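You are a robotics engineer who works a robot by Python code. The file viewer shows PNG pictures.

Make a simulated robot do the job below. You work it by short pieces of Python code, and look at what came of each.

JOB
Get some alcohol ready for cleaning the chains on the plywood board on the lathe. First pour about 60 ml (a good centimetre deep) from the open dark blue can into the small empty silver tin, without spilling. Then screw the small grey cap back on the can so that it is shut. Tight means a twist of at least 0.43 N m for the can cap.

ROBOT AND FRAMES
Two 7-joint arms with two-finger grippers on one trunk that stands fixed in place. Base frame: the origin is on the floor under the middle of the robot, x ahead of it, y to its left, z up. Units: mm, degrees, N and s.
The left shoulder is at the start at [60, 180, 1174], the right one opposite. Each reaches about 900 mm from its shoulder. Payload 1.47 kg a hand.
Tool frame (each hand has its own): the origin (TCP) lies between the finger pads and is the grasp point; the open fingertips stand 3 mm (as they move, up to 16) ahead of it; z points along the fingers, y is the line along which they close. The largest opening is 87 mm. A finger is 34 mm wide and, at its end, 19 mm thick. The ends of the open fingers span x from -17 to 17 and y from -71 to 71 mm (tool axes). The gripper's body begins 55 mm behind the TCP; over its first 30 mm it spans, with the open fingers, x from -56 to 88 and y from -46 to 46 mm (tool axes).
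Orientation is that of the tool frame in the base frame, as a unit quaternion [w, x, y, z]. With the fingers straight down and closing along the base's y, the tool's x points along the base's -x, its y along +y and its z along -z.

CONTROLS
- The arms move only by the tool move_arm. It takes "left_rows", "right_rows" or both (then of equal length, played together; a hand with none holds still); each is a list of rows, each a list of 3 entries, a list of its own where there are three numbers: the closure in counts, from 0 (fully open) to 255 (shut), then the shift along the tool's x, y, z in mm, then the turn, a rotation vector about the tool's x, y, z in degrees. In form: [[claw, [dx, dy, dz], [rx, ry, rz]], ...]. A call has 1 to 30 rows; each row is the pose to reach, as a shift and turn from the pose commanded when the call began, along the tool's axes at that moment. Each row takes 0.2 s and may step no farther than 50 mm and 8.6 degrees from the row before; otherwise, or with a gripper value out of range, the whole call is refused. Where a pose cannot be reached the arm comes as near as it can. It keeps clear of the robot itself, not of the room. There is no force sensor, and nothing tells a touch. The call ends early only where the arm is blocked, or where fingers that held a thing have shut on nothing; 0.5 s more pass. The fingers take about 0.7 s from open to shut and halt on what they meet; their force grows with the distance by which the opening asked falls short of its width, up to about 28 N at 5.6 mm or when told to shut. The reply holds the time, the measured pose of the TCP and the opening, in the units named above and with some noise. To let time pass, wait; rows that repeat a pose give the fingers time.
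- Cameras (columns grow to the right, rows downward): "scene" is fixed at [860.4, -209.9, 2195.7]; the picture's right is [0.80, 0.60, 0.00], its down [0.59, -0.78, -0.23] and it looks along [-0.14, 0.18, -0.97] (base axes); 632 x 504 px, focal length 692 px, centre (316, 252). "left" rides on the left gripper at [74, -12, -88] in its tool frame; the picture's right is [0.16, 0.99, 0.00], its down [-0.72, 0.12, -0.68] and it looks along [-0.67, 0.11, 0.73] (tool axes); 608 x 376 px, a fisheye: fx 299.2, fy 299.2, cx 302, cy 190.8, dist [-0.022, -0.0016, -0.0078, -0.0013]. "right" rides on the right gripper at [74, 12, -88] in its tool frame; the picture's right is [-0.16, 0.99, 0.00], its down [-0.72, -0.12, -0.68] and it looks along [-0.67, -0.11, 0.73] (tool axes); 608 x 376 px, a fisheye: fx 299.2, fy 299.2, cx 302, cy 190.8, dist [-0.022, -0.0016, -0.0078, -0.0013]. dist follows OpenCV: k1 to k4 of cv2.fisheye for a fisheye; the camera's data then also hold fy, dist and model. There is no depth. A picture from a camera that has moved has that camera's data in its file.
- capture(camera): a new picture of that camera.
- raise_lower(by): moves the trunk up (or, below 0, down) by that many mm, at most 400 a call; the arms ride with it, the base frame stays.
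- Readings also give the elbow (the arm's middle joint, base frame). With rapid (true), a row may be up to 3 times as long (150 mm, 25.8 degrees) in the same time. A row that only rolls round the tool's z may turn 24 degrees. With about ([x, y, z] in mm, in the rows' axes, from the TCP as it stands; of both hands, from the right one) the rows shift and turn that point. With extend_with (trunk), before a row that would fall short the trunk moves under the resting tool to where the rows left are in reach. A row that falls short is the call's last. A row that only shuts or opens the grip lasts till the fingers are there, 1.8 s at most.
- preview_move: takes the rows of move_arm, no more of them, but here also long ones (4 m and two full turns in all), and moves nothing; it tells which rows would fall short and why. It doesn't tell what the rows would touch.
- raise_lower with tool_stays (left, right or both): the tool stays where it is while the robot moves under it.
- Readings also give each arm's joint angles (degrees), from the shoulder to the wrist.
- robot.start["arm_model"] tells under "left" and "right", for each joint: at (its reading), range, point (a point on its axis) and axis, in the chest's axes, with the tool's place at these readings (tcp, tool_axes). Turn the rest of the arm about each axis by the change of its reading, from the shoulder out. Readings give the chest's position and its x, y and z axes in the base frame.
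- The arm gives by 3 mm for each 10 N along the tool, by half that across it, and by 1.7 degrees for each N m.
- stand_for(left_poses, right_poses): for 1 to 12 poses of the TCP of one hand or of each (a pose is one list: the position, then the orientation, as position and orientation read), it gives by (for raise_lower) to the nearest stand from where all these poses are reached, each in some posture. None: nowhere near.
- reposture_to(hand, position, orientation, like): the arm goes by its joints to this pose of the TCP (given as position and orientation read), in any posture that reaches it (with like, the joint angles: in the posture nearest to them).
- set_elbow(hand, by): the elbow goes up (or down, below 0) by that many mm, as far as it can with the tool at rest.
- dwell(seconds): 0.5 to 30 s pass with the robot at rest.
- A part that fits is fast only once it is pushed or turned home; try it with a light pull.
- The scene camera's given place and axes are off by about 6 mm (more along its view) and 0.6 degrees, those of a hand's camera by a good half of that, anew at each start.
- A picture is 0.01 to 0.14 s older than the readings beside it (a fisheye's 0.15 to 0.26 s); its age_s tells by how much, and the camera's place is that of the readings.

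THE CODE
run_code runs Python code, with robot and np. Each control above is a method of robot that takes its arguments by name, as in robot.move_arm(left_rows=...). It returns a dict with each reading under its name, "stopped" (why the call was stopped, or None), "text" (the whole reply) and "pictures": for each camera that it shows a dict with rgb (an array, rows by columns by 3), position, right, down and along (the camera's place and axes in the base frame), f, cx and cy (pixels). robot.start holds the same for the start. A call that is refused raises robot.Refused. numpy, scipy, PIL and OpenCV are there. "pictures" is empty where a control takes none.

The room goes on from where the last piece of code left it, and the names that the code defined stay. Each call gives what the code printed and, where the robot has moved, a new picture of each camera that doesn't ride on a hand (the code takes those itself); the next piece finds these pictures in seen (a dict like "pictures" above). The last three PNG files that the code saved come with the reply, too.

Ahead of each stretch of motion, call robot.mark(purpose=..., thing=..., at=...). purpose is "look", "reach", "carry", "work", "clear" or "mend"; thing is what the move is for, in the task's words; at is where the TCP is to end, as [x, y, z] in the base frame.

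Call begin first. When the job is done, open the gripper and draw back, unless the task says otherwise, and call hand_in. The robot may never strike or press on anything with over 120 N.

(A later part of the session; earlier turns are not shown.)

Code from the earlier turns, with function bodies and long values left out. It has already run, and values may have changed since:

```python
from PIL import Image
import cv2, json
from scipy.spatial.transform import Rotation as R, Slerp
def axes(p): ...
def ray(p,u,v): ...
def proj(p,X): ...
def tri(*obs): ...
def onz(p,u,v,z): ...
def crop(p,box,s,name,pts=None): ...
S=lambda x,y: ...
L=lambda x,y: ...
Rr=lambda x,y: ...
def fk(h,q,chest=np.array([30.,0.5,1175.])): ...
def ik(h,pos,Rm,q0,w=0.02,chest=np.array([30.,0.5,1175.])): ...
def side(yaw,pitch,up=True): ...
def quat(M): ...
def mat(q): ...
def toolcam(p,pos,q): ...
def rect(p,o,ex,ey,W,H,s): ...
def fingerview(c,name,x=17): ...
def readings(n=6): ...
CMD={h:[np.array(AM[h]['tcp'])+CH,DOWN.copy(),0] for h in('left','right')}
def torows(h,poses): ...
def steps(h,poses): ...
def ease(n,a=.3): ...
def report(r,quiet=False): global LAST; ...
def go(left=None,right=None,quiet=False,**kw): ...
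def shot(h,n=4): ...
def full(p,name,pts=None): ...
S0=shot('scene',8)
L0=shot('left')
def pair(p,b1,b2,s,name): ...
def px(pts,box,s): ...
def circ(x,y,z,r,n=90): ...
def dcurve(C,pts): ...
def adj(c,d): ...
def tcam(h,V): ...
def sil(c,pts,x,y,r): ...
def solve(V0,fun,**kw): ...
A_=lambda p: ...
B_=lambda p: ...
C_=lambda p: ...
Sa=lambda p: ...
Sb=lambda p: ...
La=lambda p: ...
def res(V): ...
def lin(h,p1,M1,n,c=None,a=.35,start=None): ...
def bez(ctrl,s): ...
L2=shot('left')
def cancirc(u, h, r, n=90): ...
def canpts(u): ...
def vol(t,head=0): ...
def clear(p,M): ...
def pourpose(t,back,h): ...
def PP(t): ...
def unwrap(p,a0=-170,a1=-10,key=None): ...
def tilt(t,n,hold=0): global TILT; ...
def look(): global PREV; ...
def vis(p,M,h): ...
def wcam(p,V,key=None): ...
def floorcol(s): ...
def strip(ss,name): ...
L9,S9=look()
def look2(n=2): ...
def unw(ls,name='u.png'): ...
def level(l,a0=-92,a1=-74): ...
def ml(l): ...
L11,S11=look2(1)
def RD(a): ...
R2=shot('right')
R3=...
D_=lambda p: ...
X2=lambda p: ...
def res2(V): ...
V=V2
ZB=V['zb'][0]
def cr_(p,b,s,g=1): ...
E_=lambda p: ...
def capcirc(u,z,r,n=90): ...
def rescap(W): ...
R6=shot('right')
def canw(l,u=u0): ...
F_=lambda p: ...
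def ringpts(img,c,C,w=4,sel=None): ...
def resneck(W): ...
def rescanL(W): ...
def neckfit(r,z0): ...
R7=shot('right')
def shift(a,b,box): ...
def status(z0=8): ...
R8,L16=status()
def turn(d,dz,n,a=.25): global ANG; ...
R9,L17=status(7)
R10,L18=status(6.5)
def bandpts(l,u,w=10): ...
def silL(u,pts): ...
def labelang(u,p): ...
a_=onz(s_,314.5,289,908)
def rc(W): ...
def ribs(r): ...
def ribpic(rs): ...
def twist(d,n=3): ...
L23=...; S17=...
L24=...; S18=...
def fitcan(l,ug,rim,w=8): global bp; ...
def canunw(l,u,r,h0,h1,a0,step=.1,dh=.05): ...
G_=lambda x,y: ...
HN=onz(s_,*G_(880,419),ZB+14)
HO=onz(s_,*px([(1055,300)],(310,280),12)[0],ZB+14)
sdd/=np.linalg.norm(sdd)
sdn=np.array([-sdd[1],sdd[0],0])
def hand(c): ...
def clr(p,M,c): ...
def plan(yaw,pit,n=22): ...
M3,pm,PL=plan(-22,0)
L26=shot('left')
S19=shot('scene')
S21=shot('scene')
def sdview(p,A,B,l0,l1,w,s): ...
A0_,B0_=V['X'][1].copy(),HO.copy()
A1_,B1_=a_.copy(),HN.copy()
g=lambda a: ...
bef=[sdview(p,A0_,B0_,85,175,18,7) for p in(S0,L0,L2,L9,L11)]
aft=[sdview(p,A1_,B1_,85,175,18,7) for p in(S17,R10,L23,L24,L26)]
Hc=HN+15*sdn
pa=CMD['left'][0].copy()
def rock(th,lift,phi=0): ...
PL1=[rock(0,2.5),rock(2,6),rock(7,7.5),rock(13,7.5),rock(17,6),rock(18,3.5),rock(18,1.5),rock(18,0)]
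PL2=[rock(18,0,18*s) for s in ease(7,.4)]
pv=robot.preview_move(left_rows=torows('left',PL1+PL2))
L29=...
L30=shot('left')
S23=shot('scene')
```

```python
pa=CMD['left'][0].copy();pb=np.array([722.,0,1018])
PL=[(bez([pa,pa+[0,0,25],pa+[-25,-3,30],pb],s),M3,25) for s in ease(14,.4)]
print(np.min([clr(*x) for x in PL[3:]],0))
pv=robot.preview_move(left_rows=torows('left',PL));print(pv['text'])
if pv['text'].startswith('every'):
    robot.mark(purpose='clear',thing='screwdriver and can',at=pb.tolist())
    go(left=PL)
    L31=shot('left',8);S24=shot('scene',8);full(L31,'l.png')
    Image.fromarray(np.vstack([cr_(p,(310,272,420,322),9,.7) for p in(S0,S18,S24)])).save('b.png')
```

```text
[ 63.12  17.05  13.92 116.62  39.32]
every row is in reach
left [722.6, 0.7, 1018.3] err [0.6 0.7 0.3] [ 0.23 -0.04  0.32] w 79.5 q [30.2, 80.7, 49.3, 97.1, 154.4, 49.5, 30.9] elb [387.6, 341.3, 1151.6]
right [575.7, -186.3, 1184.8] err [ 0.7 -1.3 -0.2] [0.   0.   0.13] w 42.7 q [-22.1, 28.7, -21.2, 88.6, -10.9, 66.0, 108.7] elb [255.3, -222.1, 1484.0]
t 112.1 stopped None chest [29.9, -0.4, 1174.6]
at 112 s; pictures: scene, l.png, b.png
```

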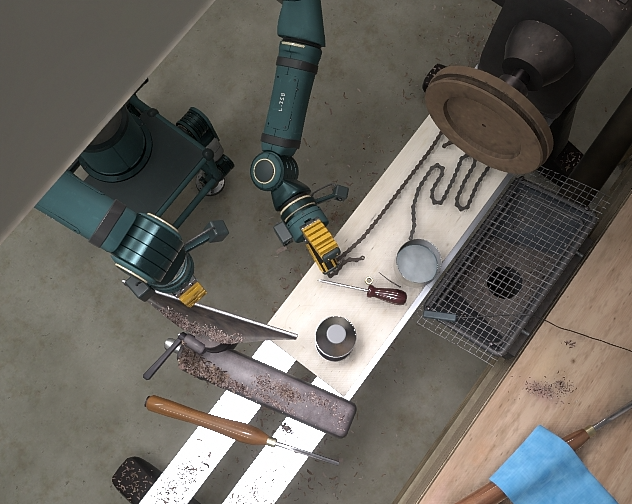

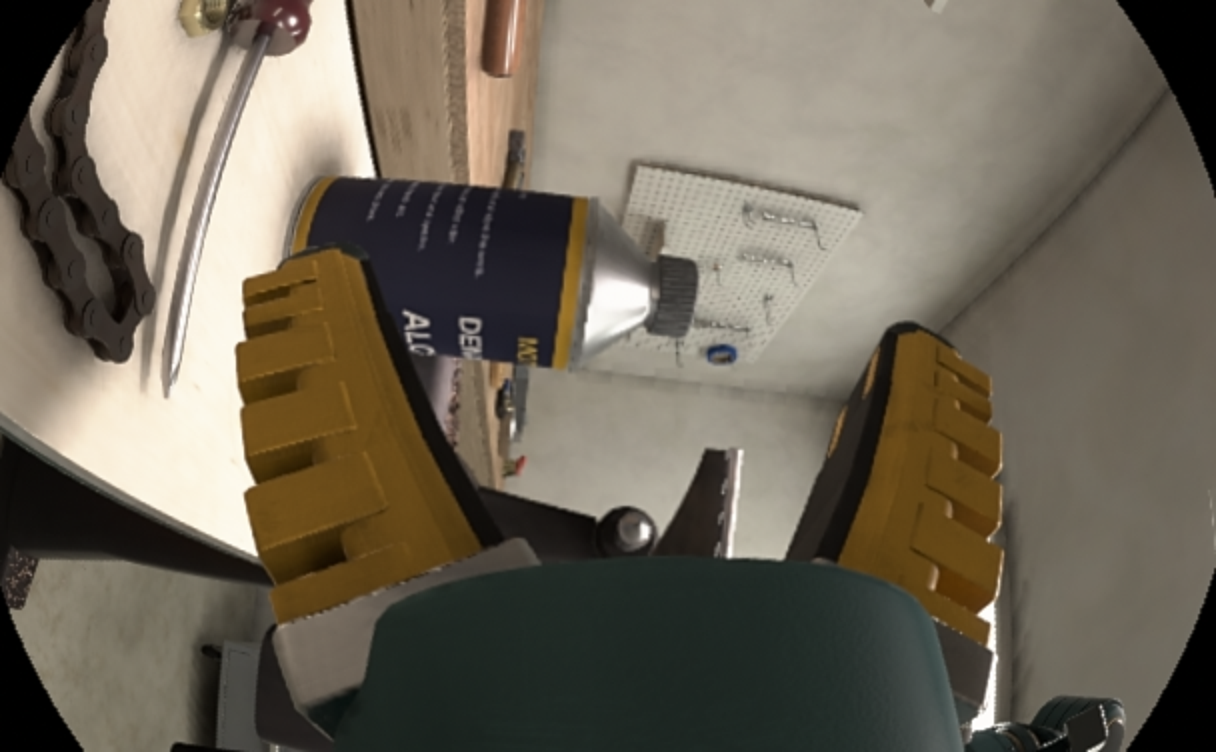

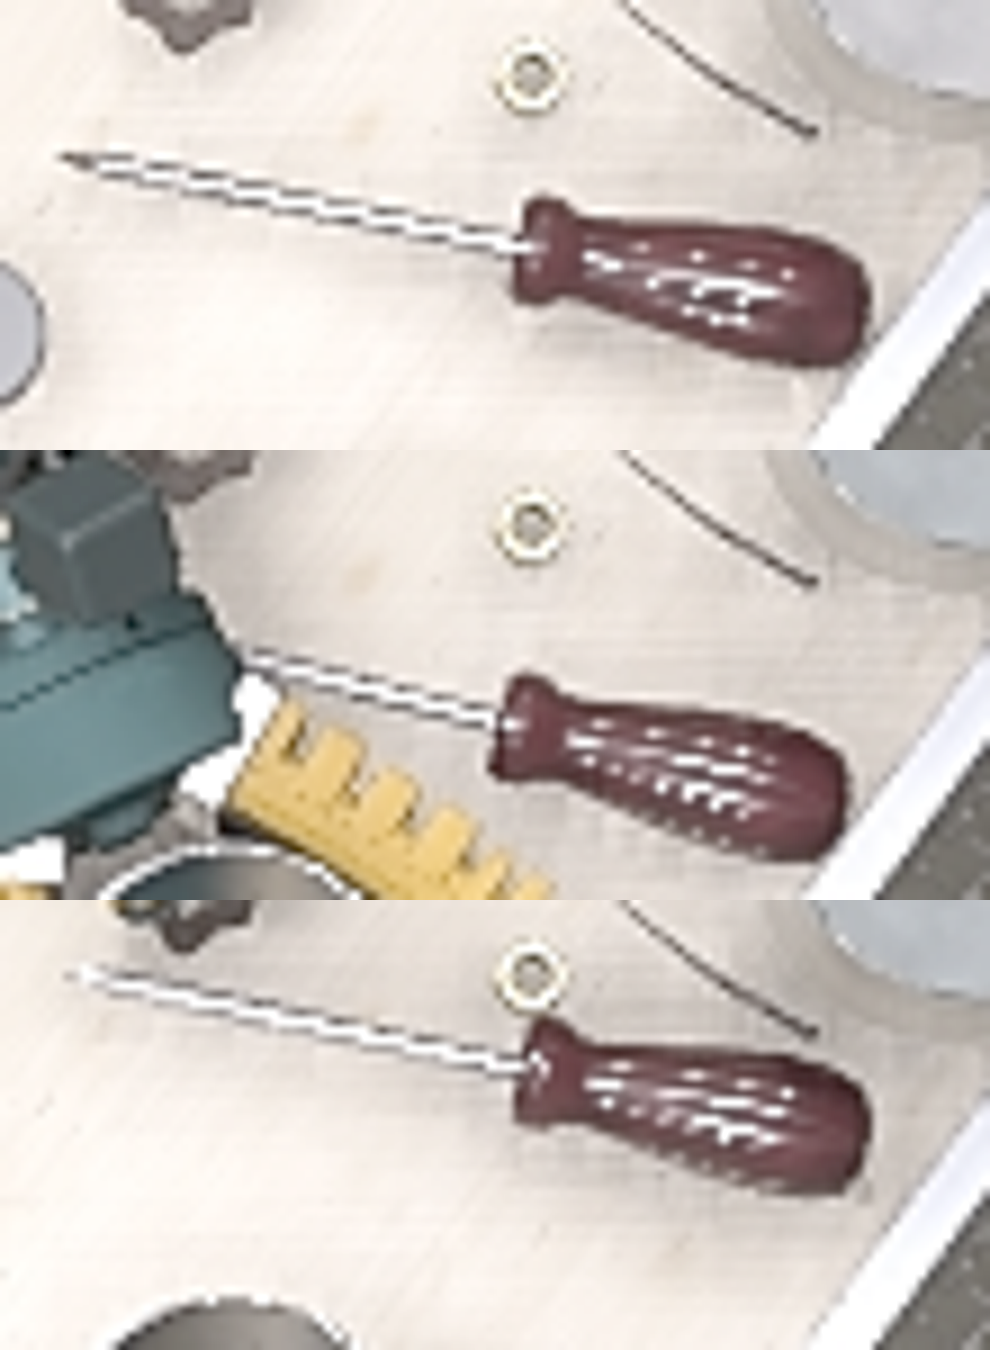

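```python
s_=wcam(S24,V);l31=wcam(L31,V);H_=lambda x,y:px([(x,y-900)],(310,272),9)[0]
tp=tri((s_,*H_(68,973)),(l31,*X2([(167,399)])[0]));cb=tri((s_,*H_(520,1068)),(l31,*X2([(266,27)])[0]));print(tp,cb)
Hc=onz(s_,*H_(792,1122),ZB+15);a_=tp[0];col=onz(s_,*H_(543,1072),ZB+11);HN1=HN.copy();HN=Hc.copy()
sdd=(Hc-a_)*[1,1,0];sdd/=np.linalg.norm(sdd);sdn=np.array([-sdd[1],sdd[0],0]);print(Hc,sdd,'off first place',(Hc-HO)@sdn,(Hc-HO)@sdd)
Image.fromarray(np.vstack([sdview(L31,a_,Hc,-8,28,9,22),sdview(R2,A0_,B0_,-8,28,9,22),sdview(R8,A1_,B1_,-8,28,9,22)])).save('a.png')
M4=side(-30,7)@R.from_euler('z',-96,degrees=True).as_matrix()
cp=Hc*[1,1,0]+[0,0,928.7]-12*sdd+4*sdn;pm=cp-M4@np.array([6.,-68,-10]);print(pm)
pa=CMD['left'][0].copy();rv=R.from_matrix(M3.T@M4).as_rotvec()
PL=[(bez([pa,pm+[-25,0,28],pm+[0,0,18],pm+[0,0,3]],s),M3@R.from_rotvec(rv*min(1,s*1.4)).as_matrix(),25) for s in ease(12,.4)]+[(pm+[0,0,1],M4,25),(pm+[0,0,-.5],M4,25),(pm+[0,0,-1.5],M4,25)]
print(np.array([clr(*x) for x in PL+[(pm-24*sdn,M4,25)]]))
print(robot.preview_move(left_rows=torows('left',PL+[(pm-24*sdn,M4,25),(pm-9*sdn-[0,0,4],M4,25)]))['text'])
```

```text
(array([712.54, -22.97, 909.22]), [1.1, 1.1]) (array([802.08,  17.97, 913.91]), [1.1, 1.1])
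[853.38  41.65 914.49] [0.91 0.42 0.  ] off first place 15.27301293344791 -2.8306194170220635
[857.17  32.15 995.23]
[[ 82.43 107.27  39.95 117.47  50.23]
 [ 76.53  95.36  39.94 117.9   50.78]
 [ 70.14  78.17  39.83 121.4   51.33]
 [ 67.04  59.51  38.56 129.78  51.41]
 [ 69.14  41.91  31.46 136.7   50.4 ]
 [ 73.98  29.63  25.6  139.74  48.08]
 [ 78.28  21.84  21.31 144.    44.64]
 [ 80.97  16.3   16.28 147.27  40.43]
 [ 82.22  14.17  12.18 148.89  36.53]
 [ 82.59  13.71   9.35 149.96  33.51]
 [ 82.35  13.62   7.73 150.59  31.6 ]
 [ 82.29  13.61   7.21 150.8   30.96]
 [ 82.15  13.61   5.67 151.47  28.96]
 [ 82.07  13.07   4.57 151.98  27.46]
 [ 82.03  12.07   3.87 152.33  26.46]
 [ 58.49  13.57   3.66 132.79  27.96]]
every row is in reach
at 112 s; pictures: scene, a.png
```

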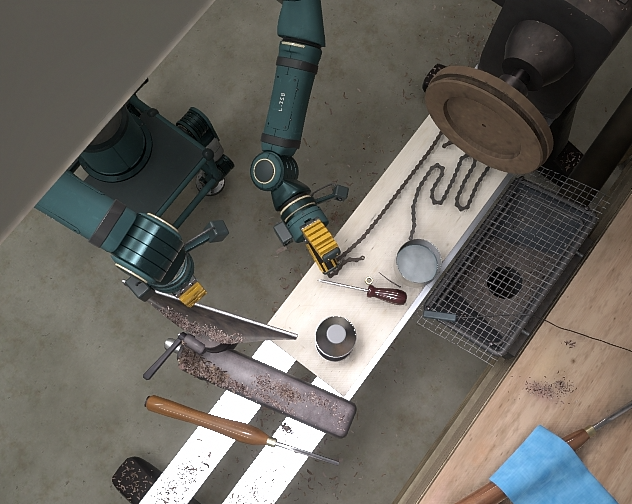

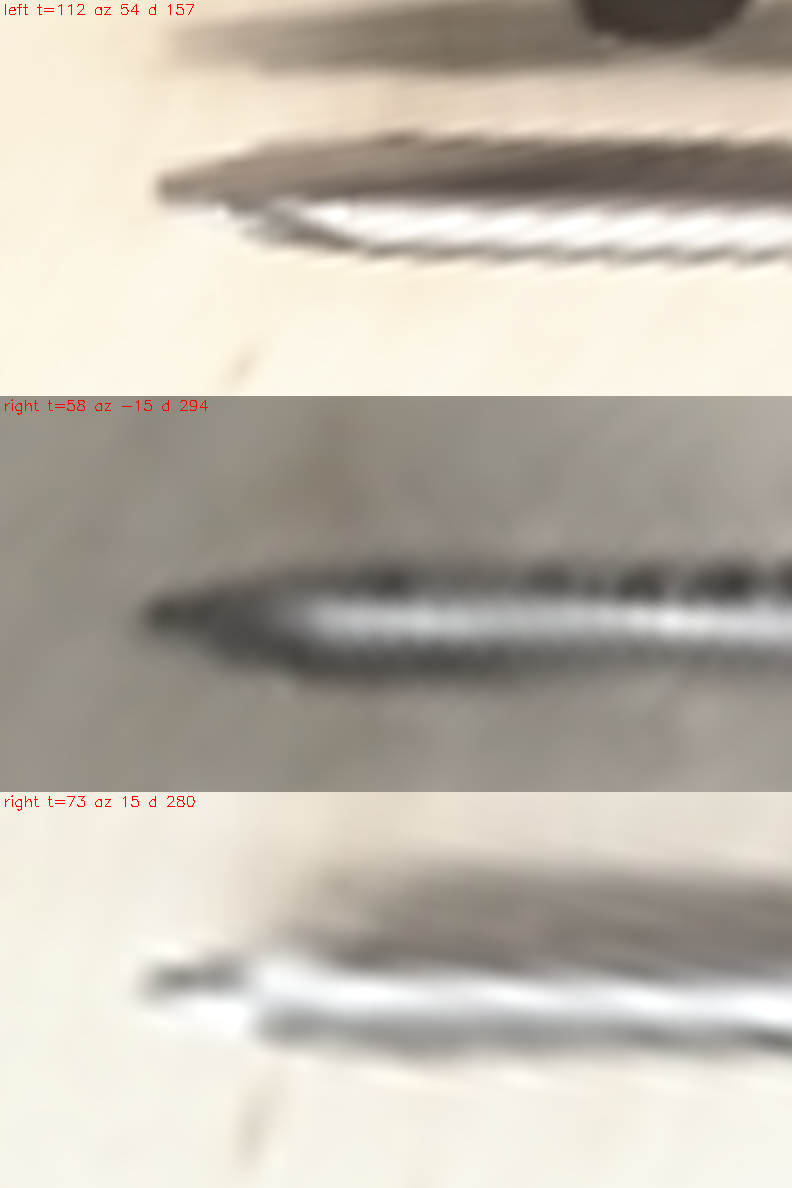

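```python
robot.mark(purpose='mend',thing='screwdriver, back to its place and onto its old flat',at=pm.tolist())
go(left=PL)
L32=shot('left');S25=shot('scene');full(L32,'l.png')
Image.fromarray(np.vstack([cr_(p,(310,272,420,322),9,.7) for p in(S24,S25)])).save('b.png')
```

```text
left [857.1, 32.8, 997.6] err [-0.07  0.65  3.87] [ 0.26 -0.24 -0.02] w 77.9 q [26.0, 94.7, 67.1, 56.2, 129.7, 5.9, 48.1] elb [398.0, 286.0, 1090.0]
right [575.1, -185.4, 1184.9] err [ 0.1 -0.4 -0.1] [0.   0.   0.13] w 42.7 q [-22.1, 28.7, -21.2, 88.6, -10.9, 65.9, 108.7] elb [255.3, -222.1, 1484.0]
t 115.2 stopped None chest [29.8, 0.5, 1174.6]
at 115 s; pictures: scene, l.png, b.png
```

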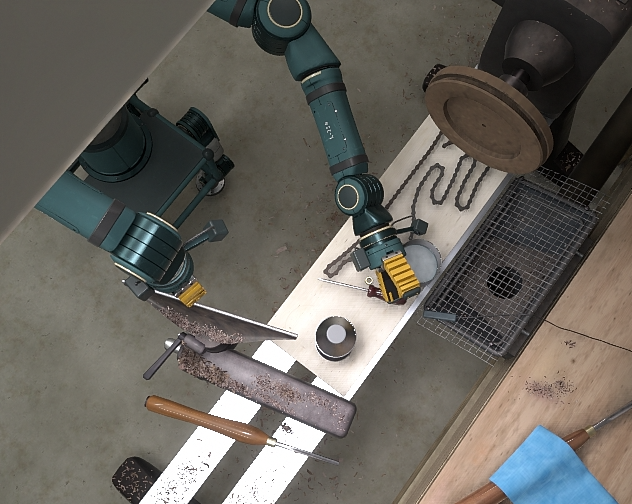

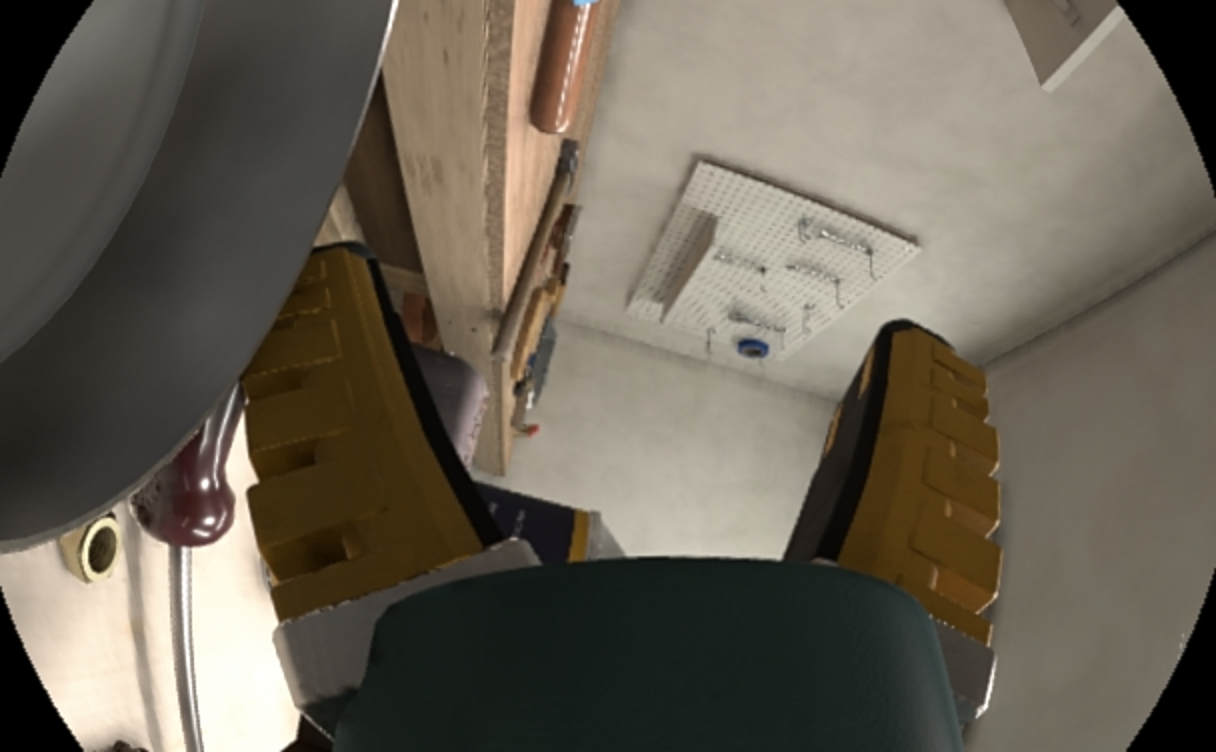

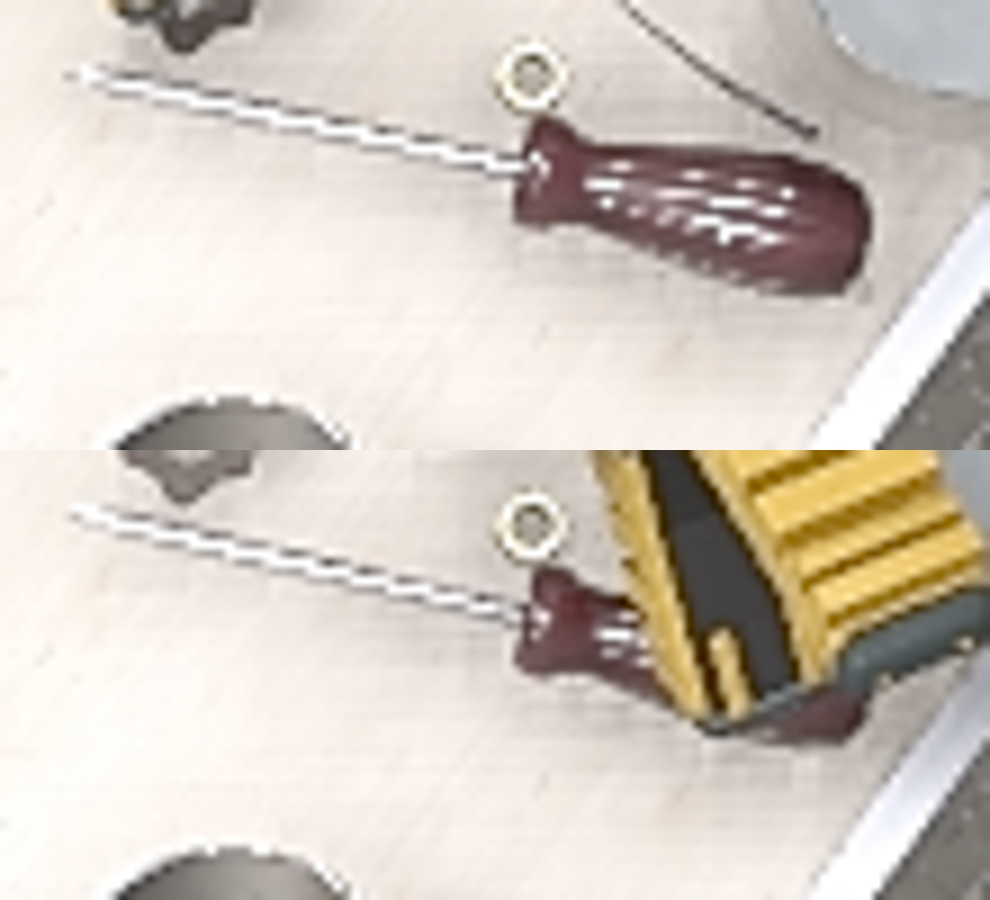

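```python
pa=CMD['left'][0].copy()
PL=[(pa-24*s*sdn+[0,0,1.8*min(1,s*10)],M4,25) for s in ease(8,.4)]
pv=robot.preview_move(left_rows=torows('left',PL));print(pv['text'])
if pv['text'].startswith('every'):
    go(left=PL)
    L33=shot('left');S26=shot('scene');Image.fromarray(np.hstack([cr_(p,(0,90,170,376),4,.7) for p in(L32,L33)])).save('l.png')
    Image.fromarray(np.vstack([cr_(p,(310,272,420,322),9,.7) for p in(S0,S25,S26)])).save('b.png')
```

```text
every row is in reach
left [867.2, 12.2, 997.1] err [0.02 1.86 1.57] [ 0.49 -0.   -0.11] w 77.9 q [22.0, 96.8, 69.0, 50.7, 128.1, 4.3, 48.3] elb [407.5, 255.6, 1085.2]
right [575.0, -185.3, 1185.0] err [ 0.  -0.3  0. ] [0.   0.   0.13] w 42.7 q [-22.1, 28.7, -21.2, 88.6, -10.9, 65.9, 108.7] elb [255.3, -222.1, 1484.0]
t 117.3 stopped None chest [29.7, 0.5, 1174.5]
at 117 s; pictures: scene, l.png, b.png
```

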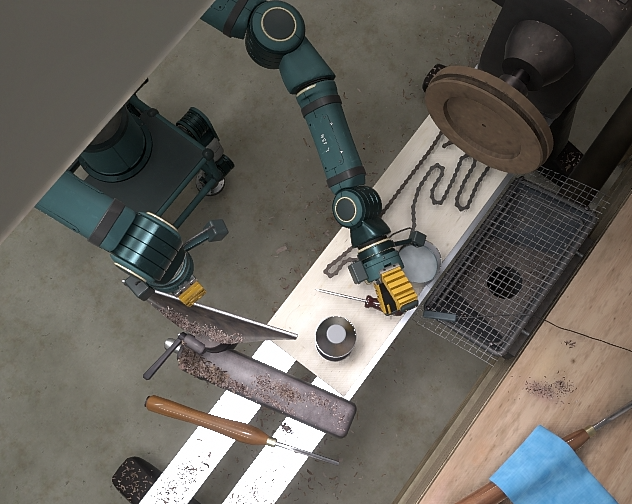

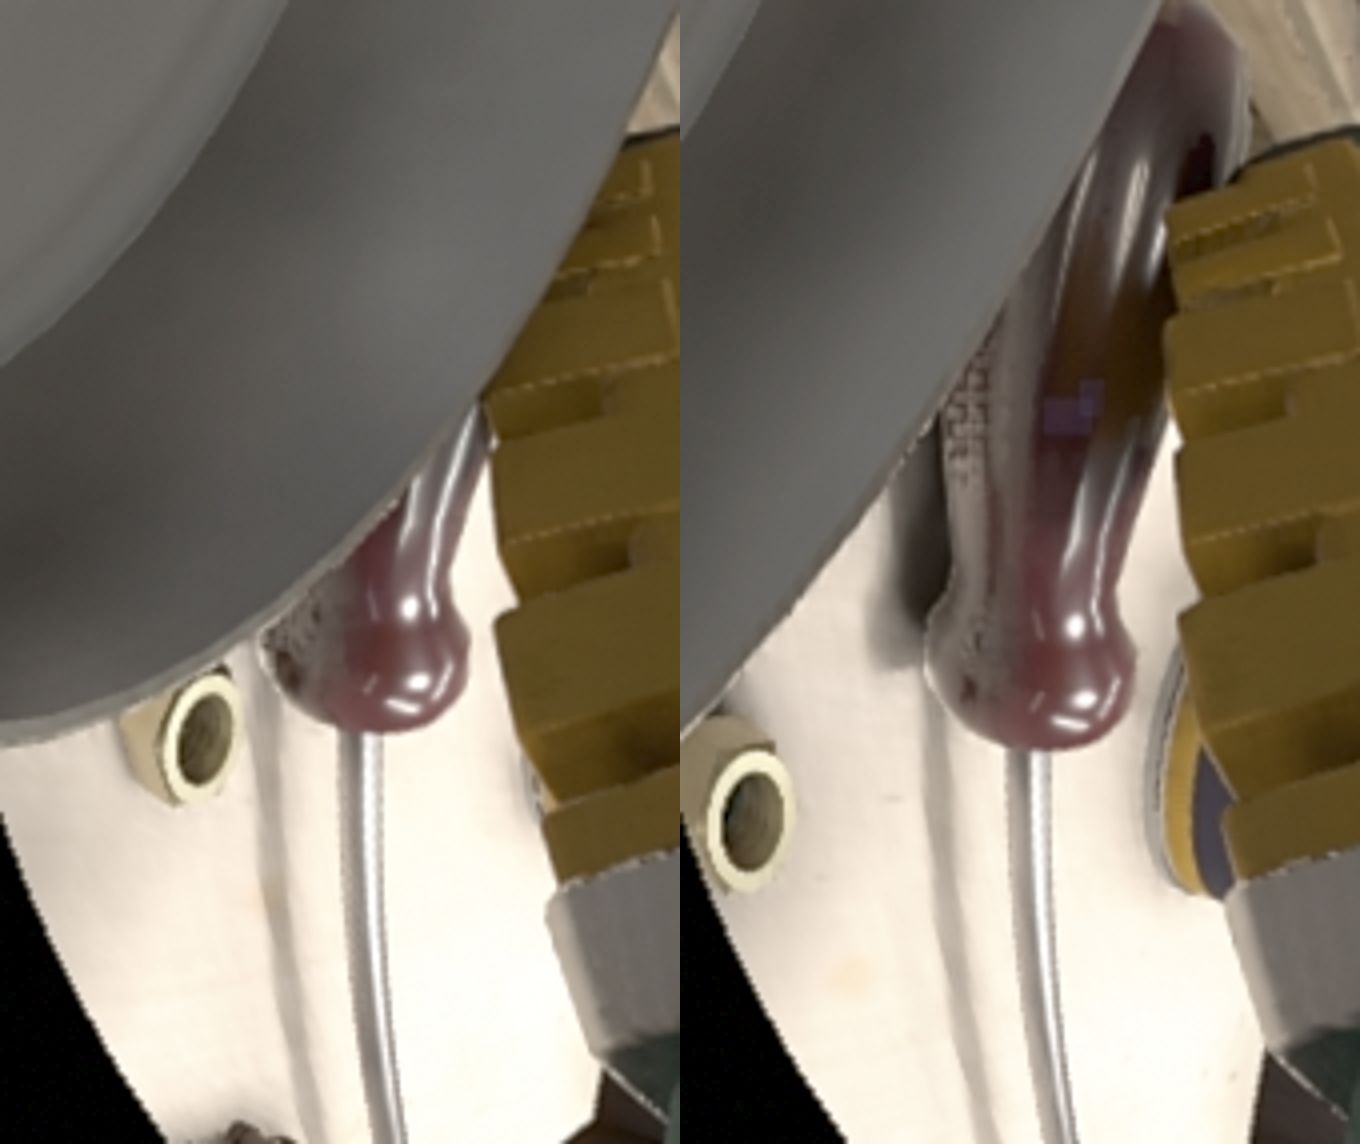

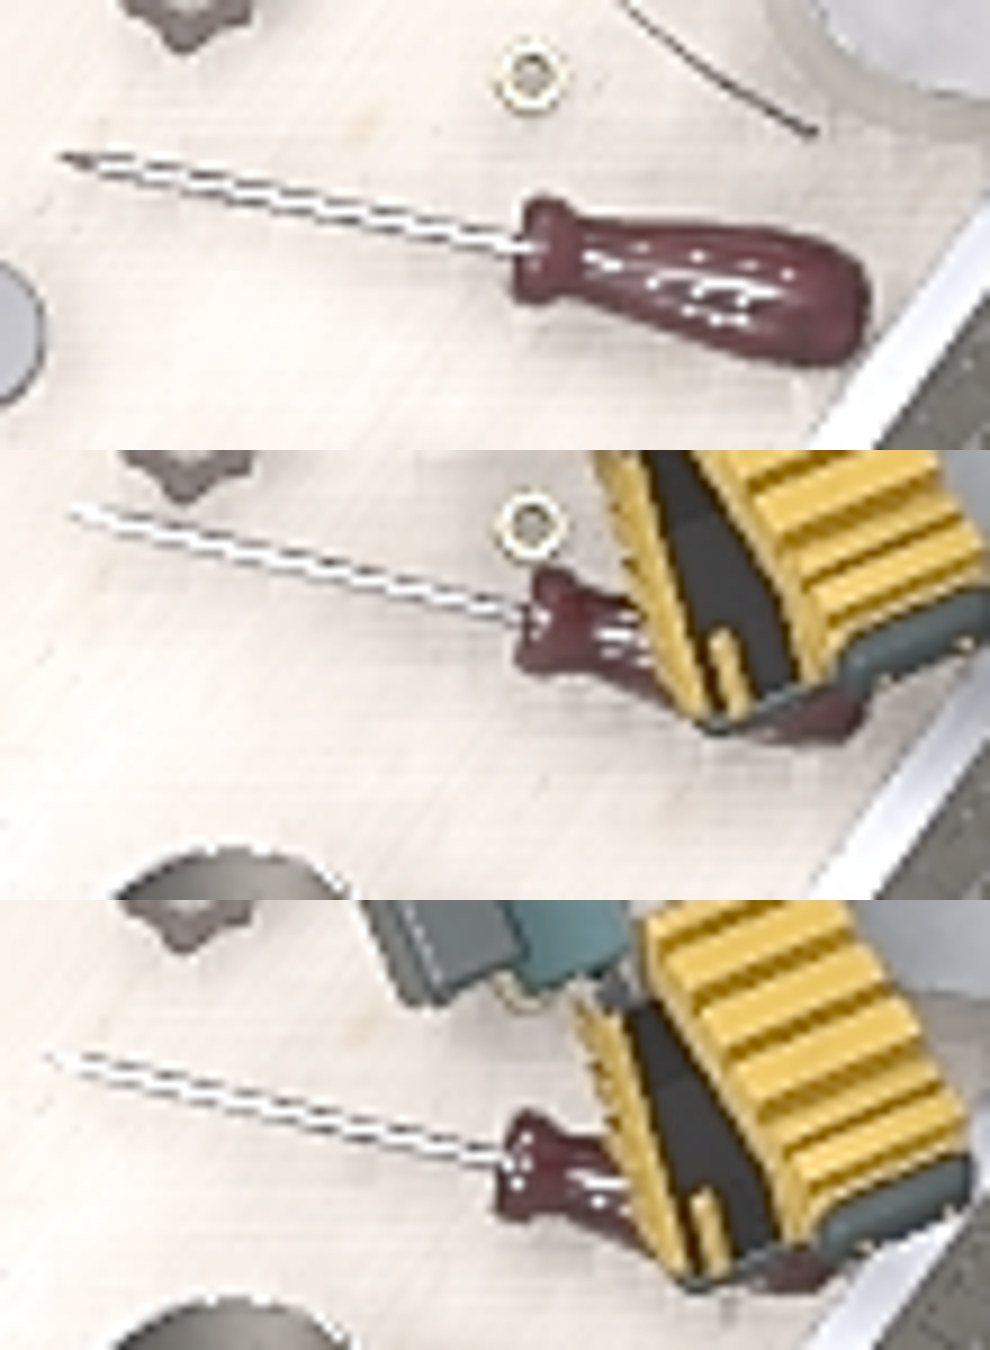

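```python
pa=CMD['left'][0].copy()
PL=[(pa+19*s*sdn-[0,0,1.8*s],M4,25) for s in ease(8,.4)]
go(left=PL)
L34=shot('left');S27=shot('scene');Image.fromarray(np.hstack([cr_(p,(0,90,170,376),4,.7) for p in(L33,L34)])).save('l.png')
Image.fromarray(np.vstack([cr_(p,(310,272,420,322),9,.7) for p in(S0,S26,S27)])).save('b.png')
```

```text
left [860.8, 29.6, 996.9] err [1.54 2.   3.17] [-0.02  0.08 -0.03] w 77.7 q [25.0, 95.1, 67.2, 54.9, 129.3, 5.5, 49.0] elb [401.1, 279.1, 1091.0]
right [574.9, -185.2, 1185.1] err [-0.1 -0.2  0.1] [0.   0.   0.13] w 42.7 q [-22.1, 28.7, -21.2, 88.6, -10.9, 65.9, 108.7] elb [255.3, -222.1, 1484.0]
t 119.1 stopped None chest [29.6, 0.6, 1174.5]
at 119 s; pictures: scene, l.png, b.png
```

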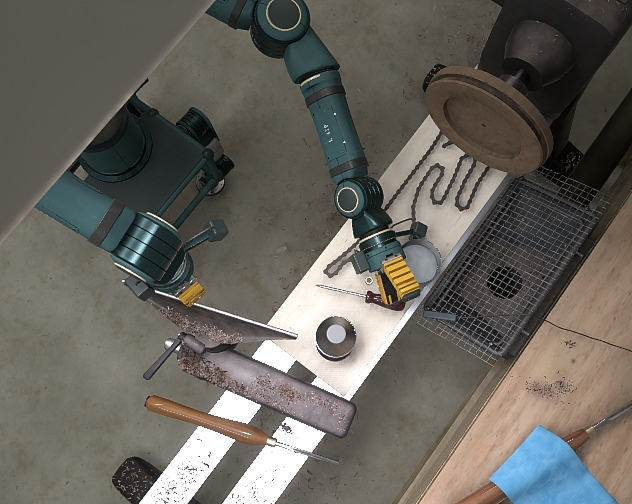

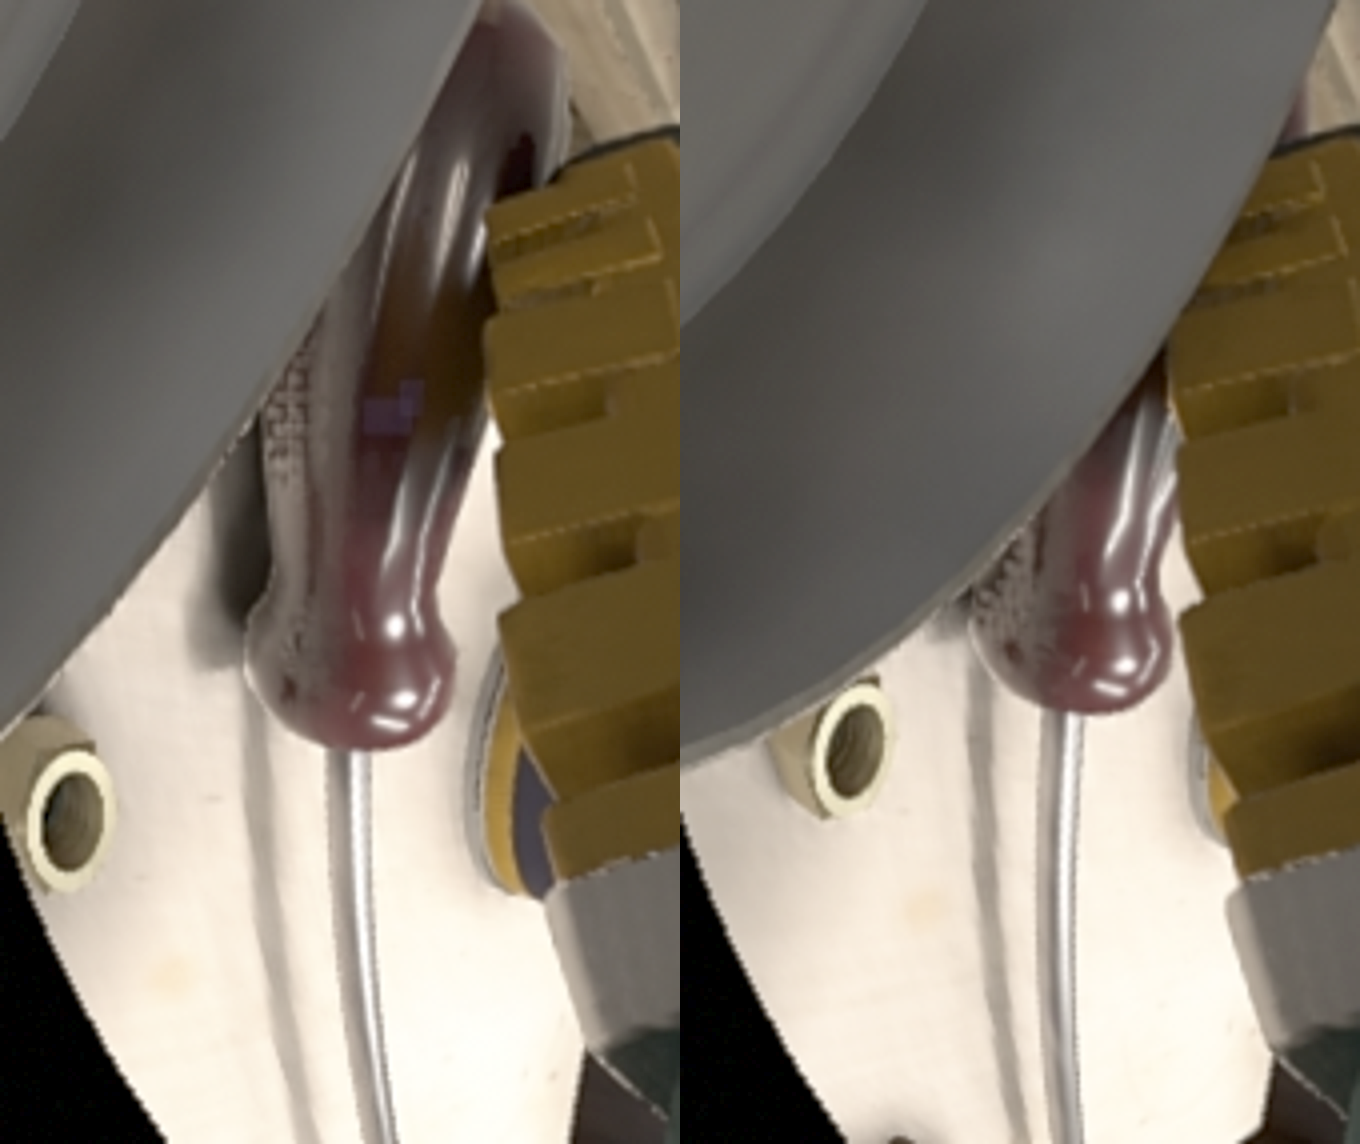

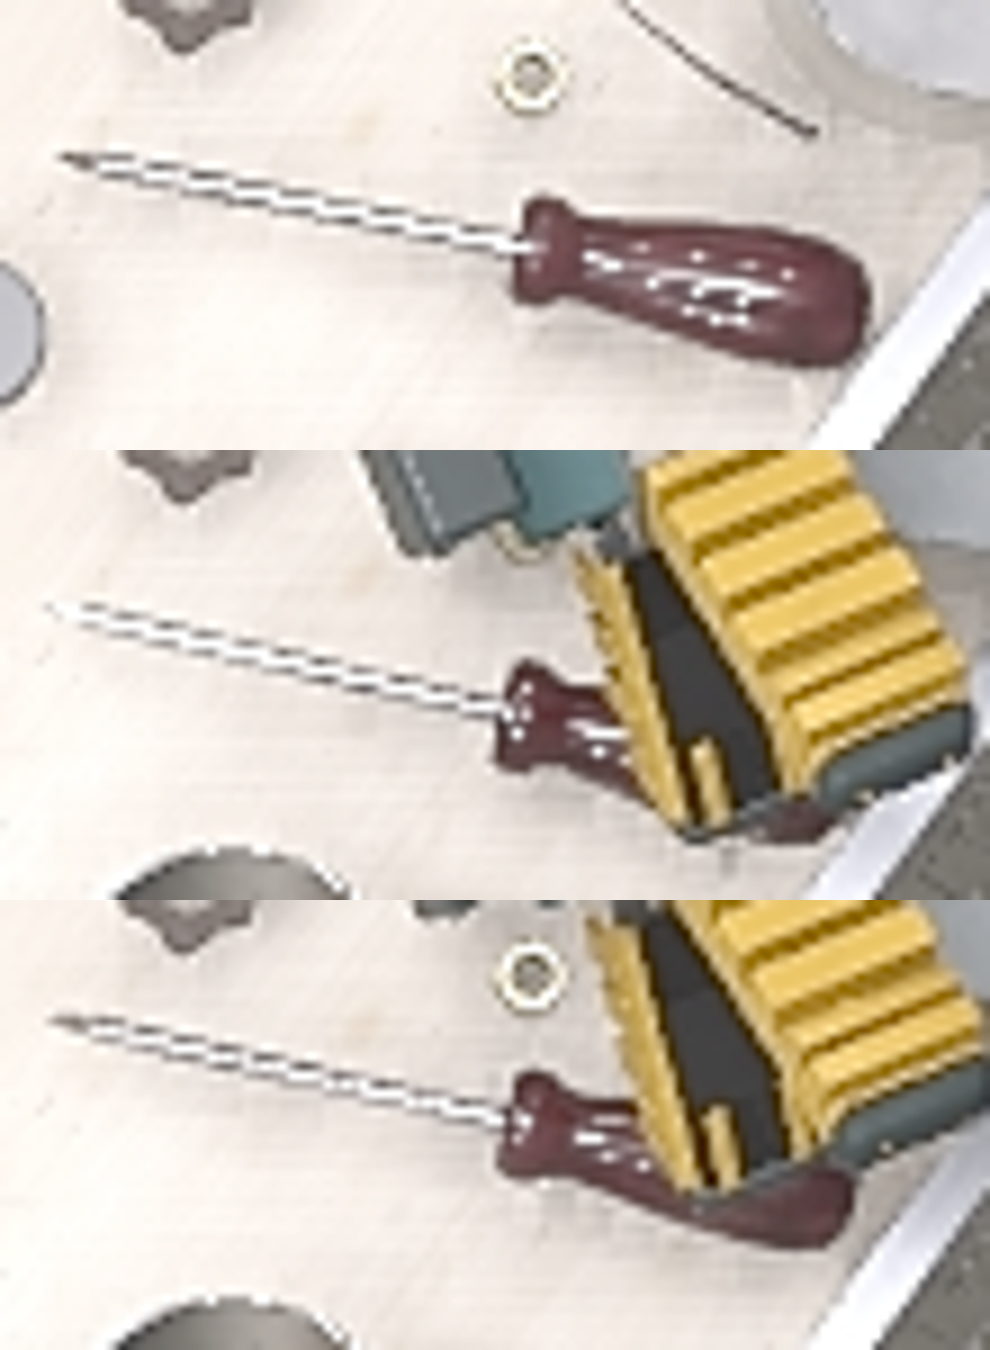

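```python
pa=CMD['left'][0].copy();pb=np.array([670.,40,1070]);M5=side(-36,0)@R.from_euler('z',-80,degrees=True).as_matrix();rv=R.from_matrix(M4.T@M5).as_rotvec()
p1=pa+[0,0,6]
PL=[(pa+[0,0,2.5],M4,25),(p1,M4,25)]+[(bez([p1,p1+[0,0,45],p1+[-40,0,60],pb],s),M4@R.from_rotvec(rv*s).as_matrix(),25*np.clip(1.5-2*s,0,1)) for s in np.r_[.04+.96*ease(13,.4)]]
PR=[(CMD['right'][0],CMD['right'][1],135*(1-s)) for s in np.linspace(0,1,len(PL))]
print(np.min([clr(*x) for x in PL[3:]],0),steps('left',PL))
pv=robot.preview_move(left_rows=torows('left',PL),right_rows=torows('right',PR));print(pv['text'])
if pv['text'].startswith('every'):
    robot.mark(purpose='clear',thing='can, tin and screwdriver',at=pb.tolist())
    go(left=PL,right=PR)
    L35=shot('left');S28=shot('scene',8);full(L35,'l.png')
    Image.fromarray(np.vstack([cr_(p,(310,272,420,322),9,.7) for p in(S0,S24,S28)])).save('b.png')
    Image.fromarray(np.hstack([cr_(p,(270,120,510,410),3) for p in(S0,S28)])).save('c.png')
```

```text
[ 78.79  17.53  16.56 141.1   43.58] (np.float64(32.45143546317364), np.float64(2.307283873327638))
every row is in reach
left [669.5, 40.4, 1069.0] err [-0.5  0.4 -1. ] [-0.29  0.01  0.17] w 84.6 q [41.4, 69.5, 52.7, 109.5, 141.7, 35.5, 33.2] elb [339.8, 408.2, 1201.9]
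right [576.5, -184.2, 1185.6] err [1.5 0.8 0.6] [0.19 0.31 0.13] w 87.4 q [-22.1, 28.8, -21.2, 88.4, -10.8, 66.1, 108.7] elb [255.5, -221.7, 1482.6]
t 122.5 stopped None chest [30.7, 0.3, 1173.4]
at 123 s; pictures: scene, l.png, b.png, c.png
```

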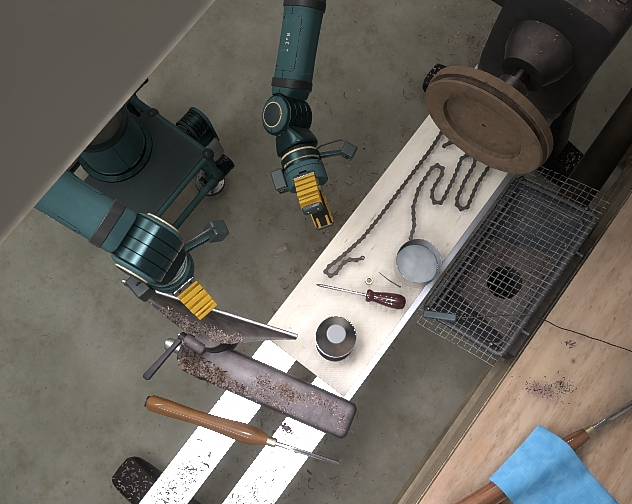

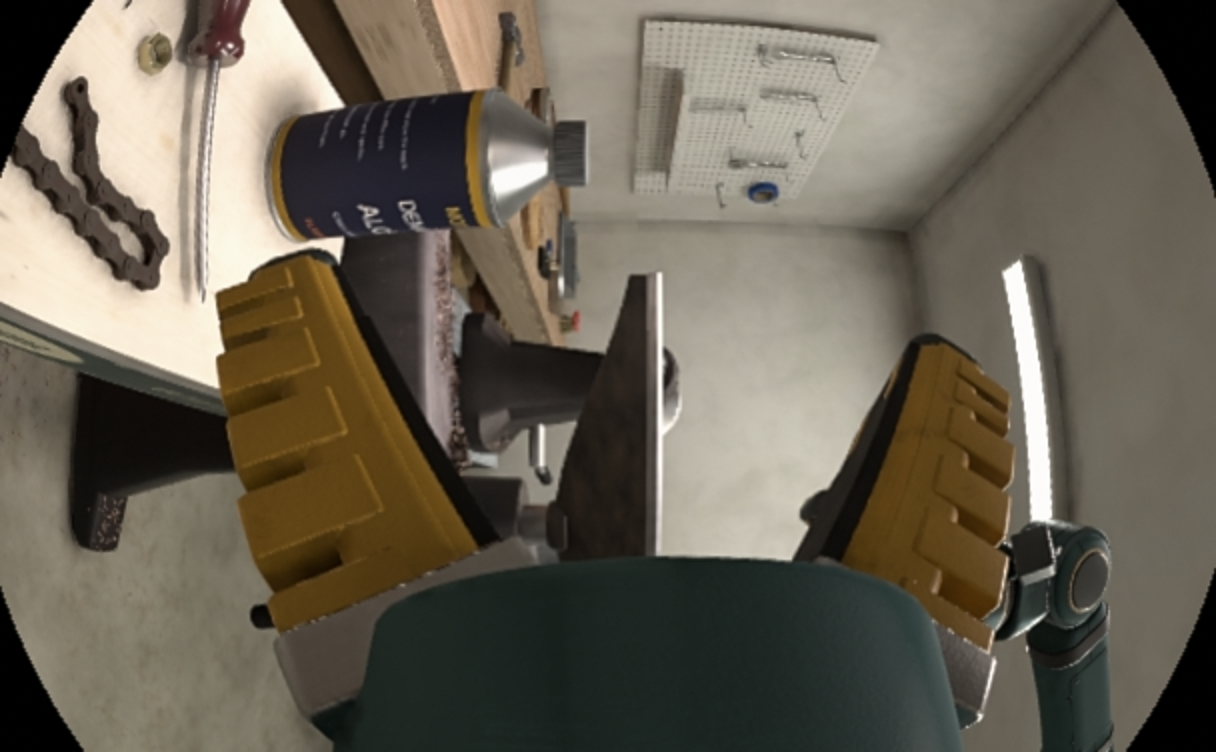

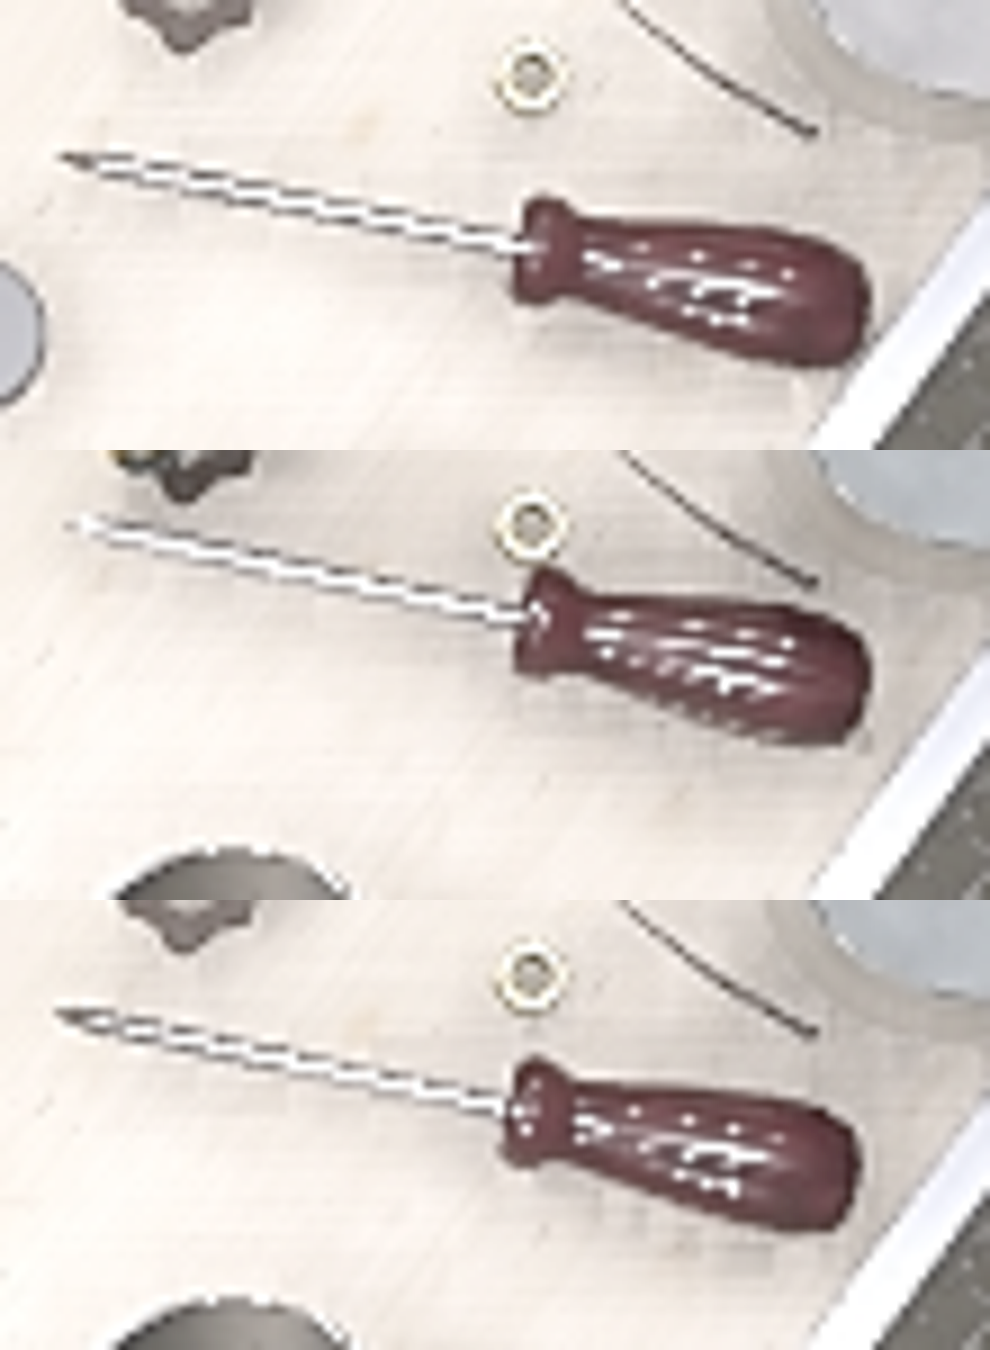

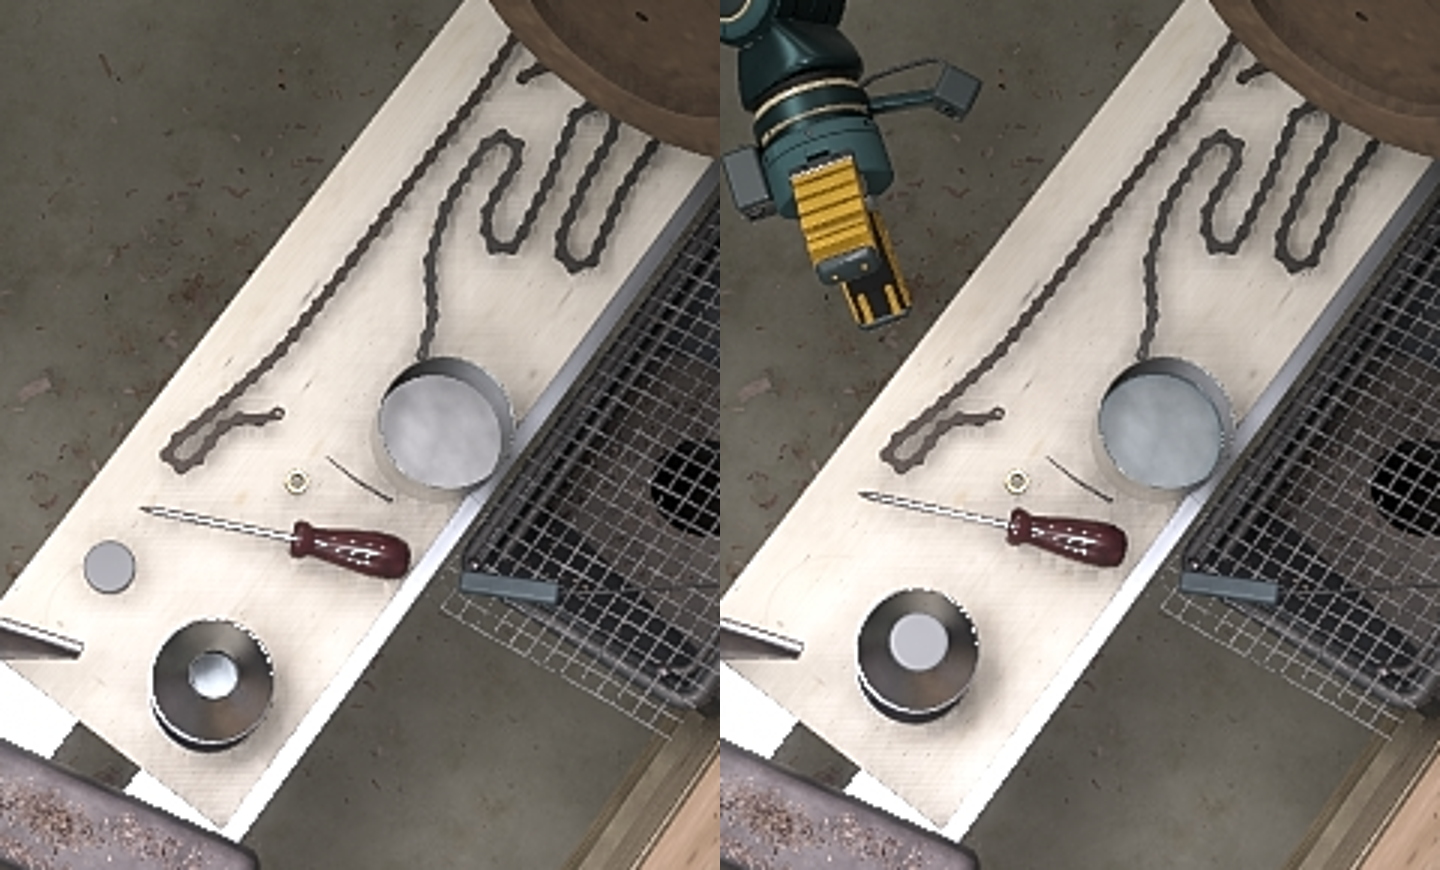

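Request:
hand_in()

```text
Handed in.
```

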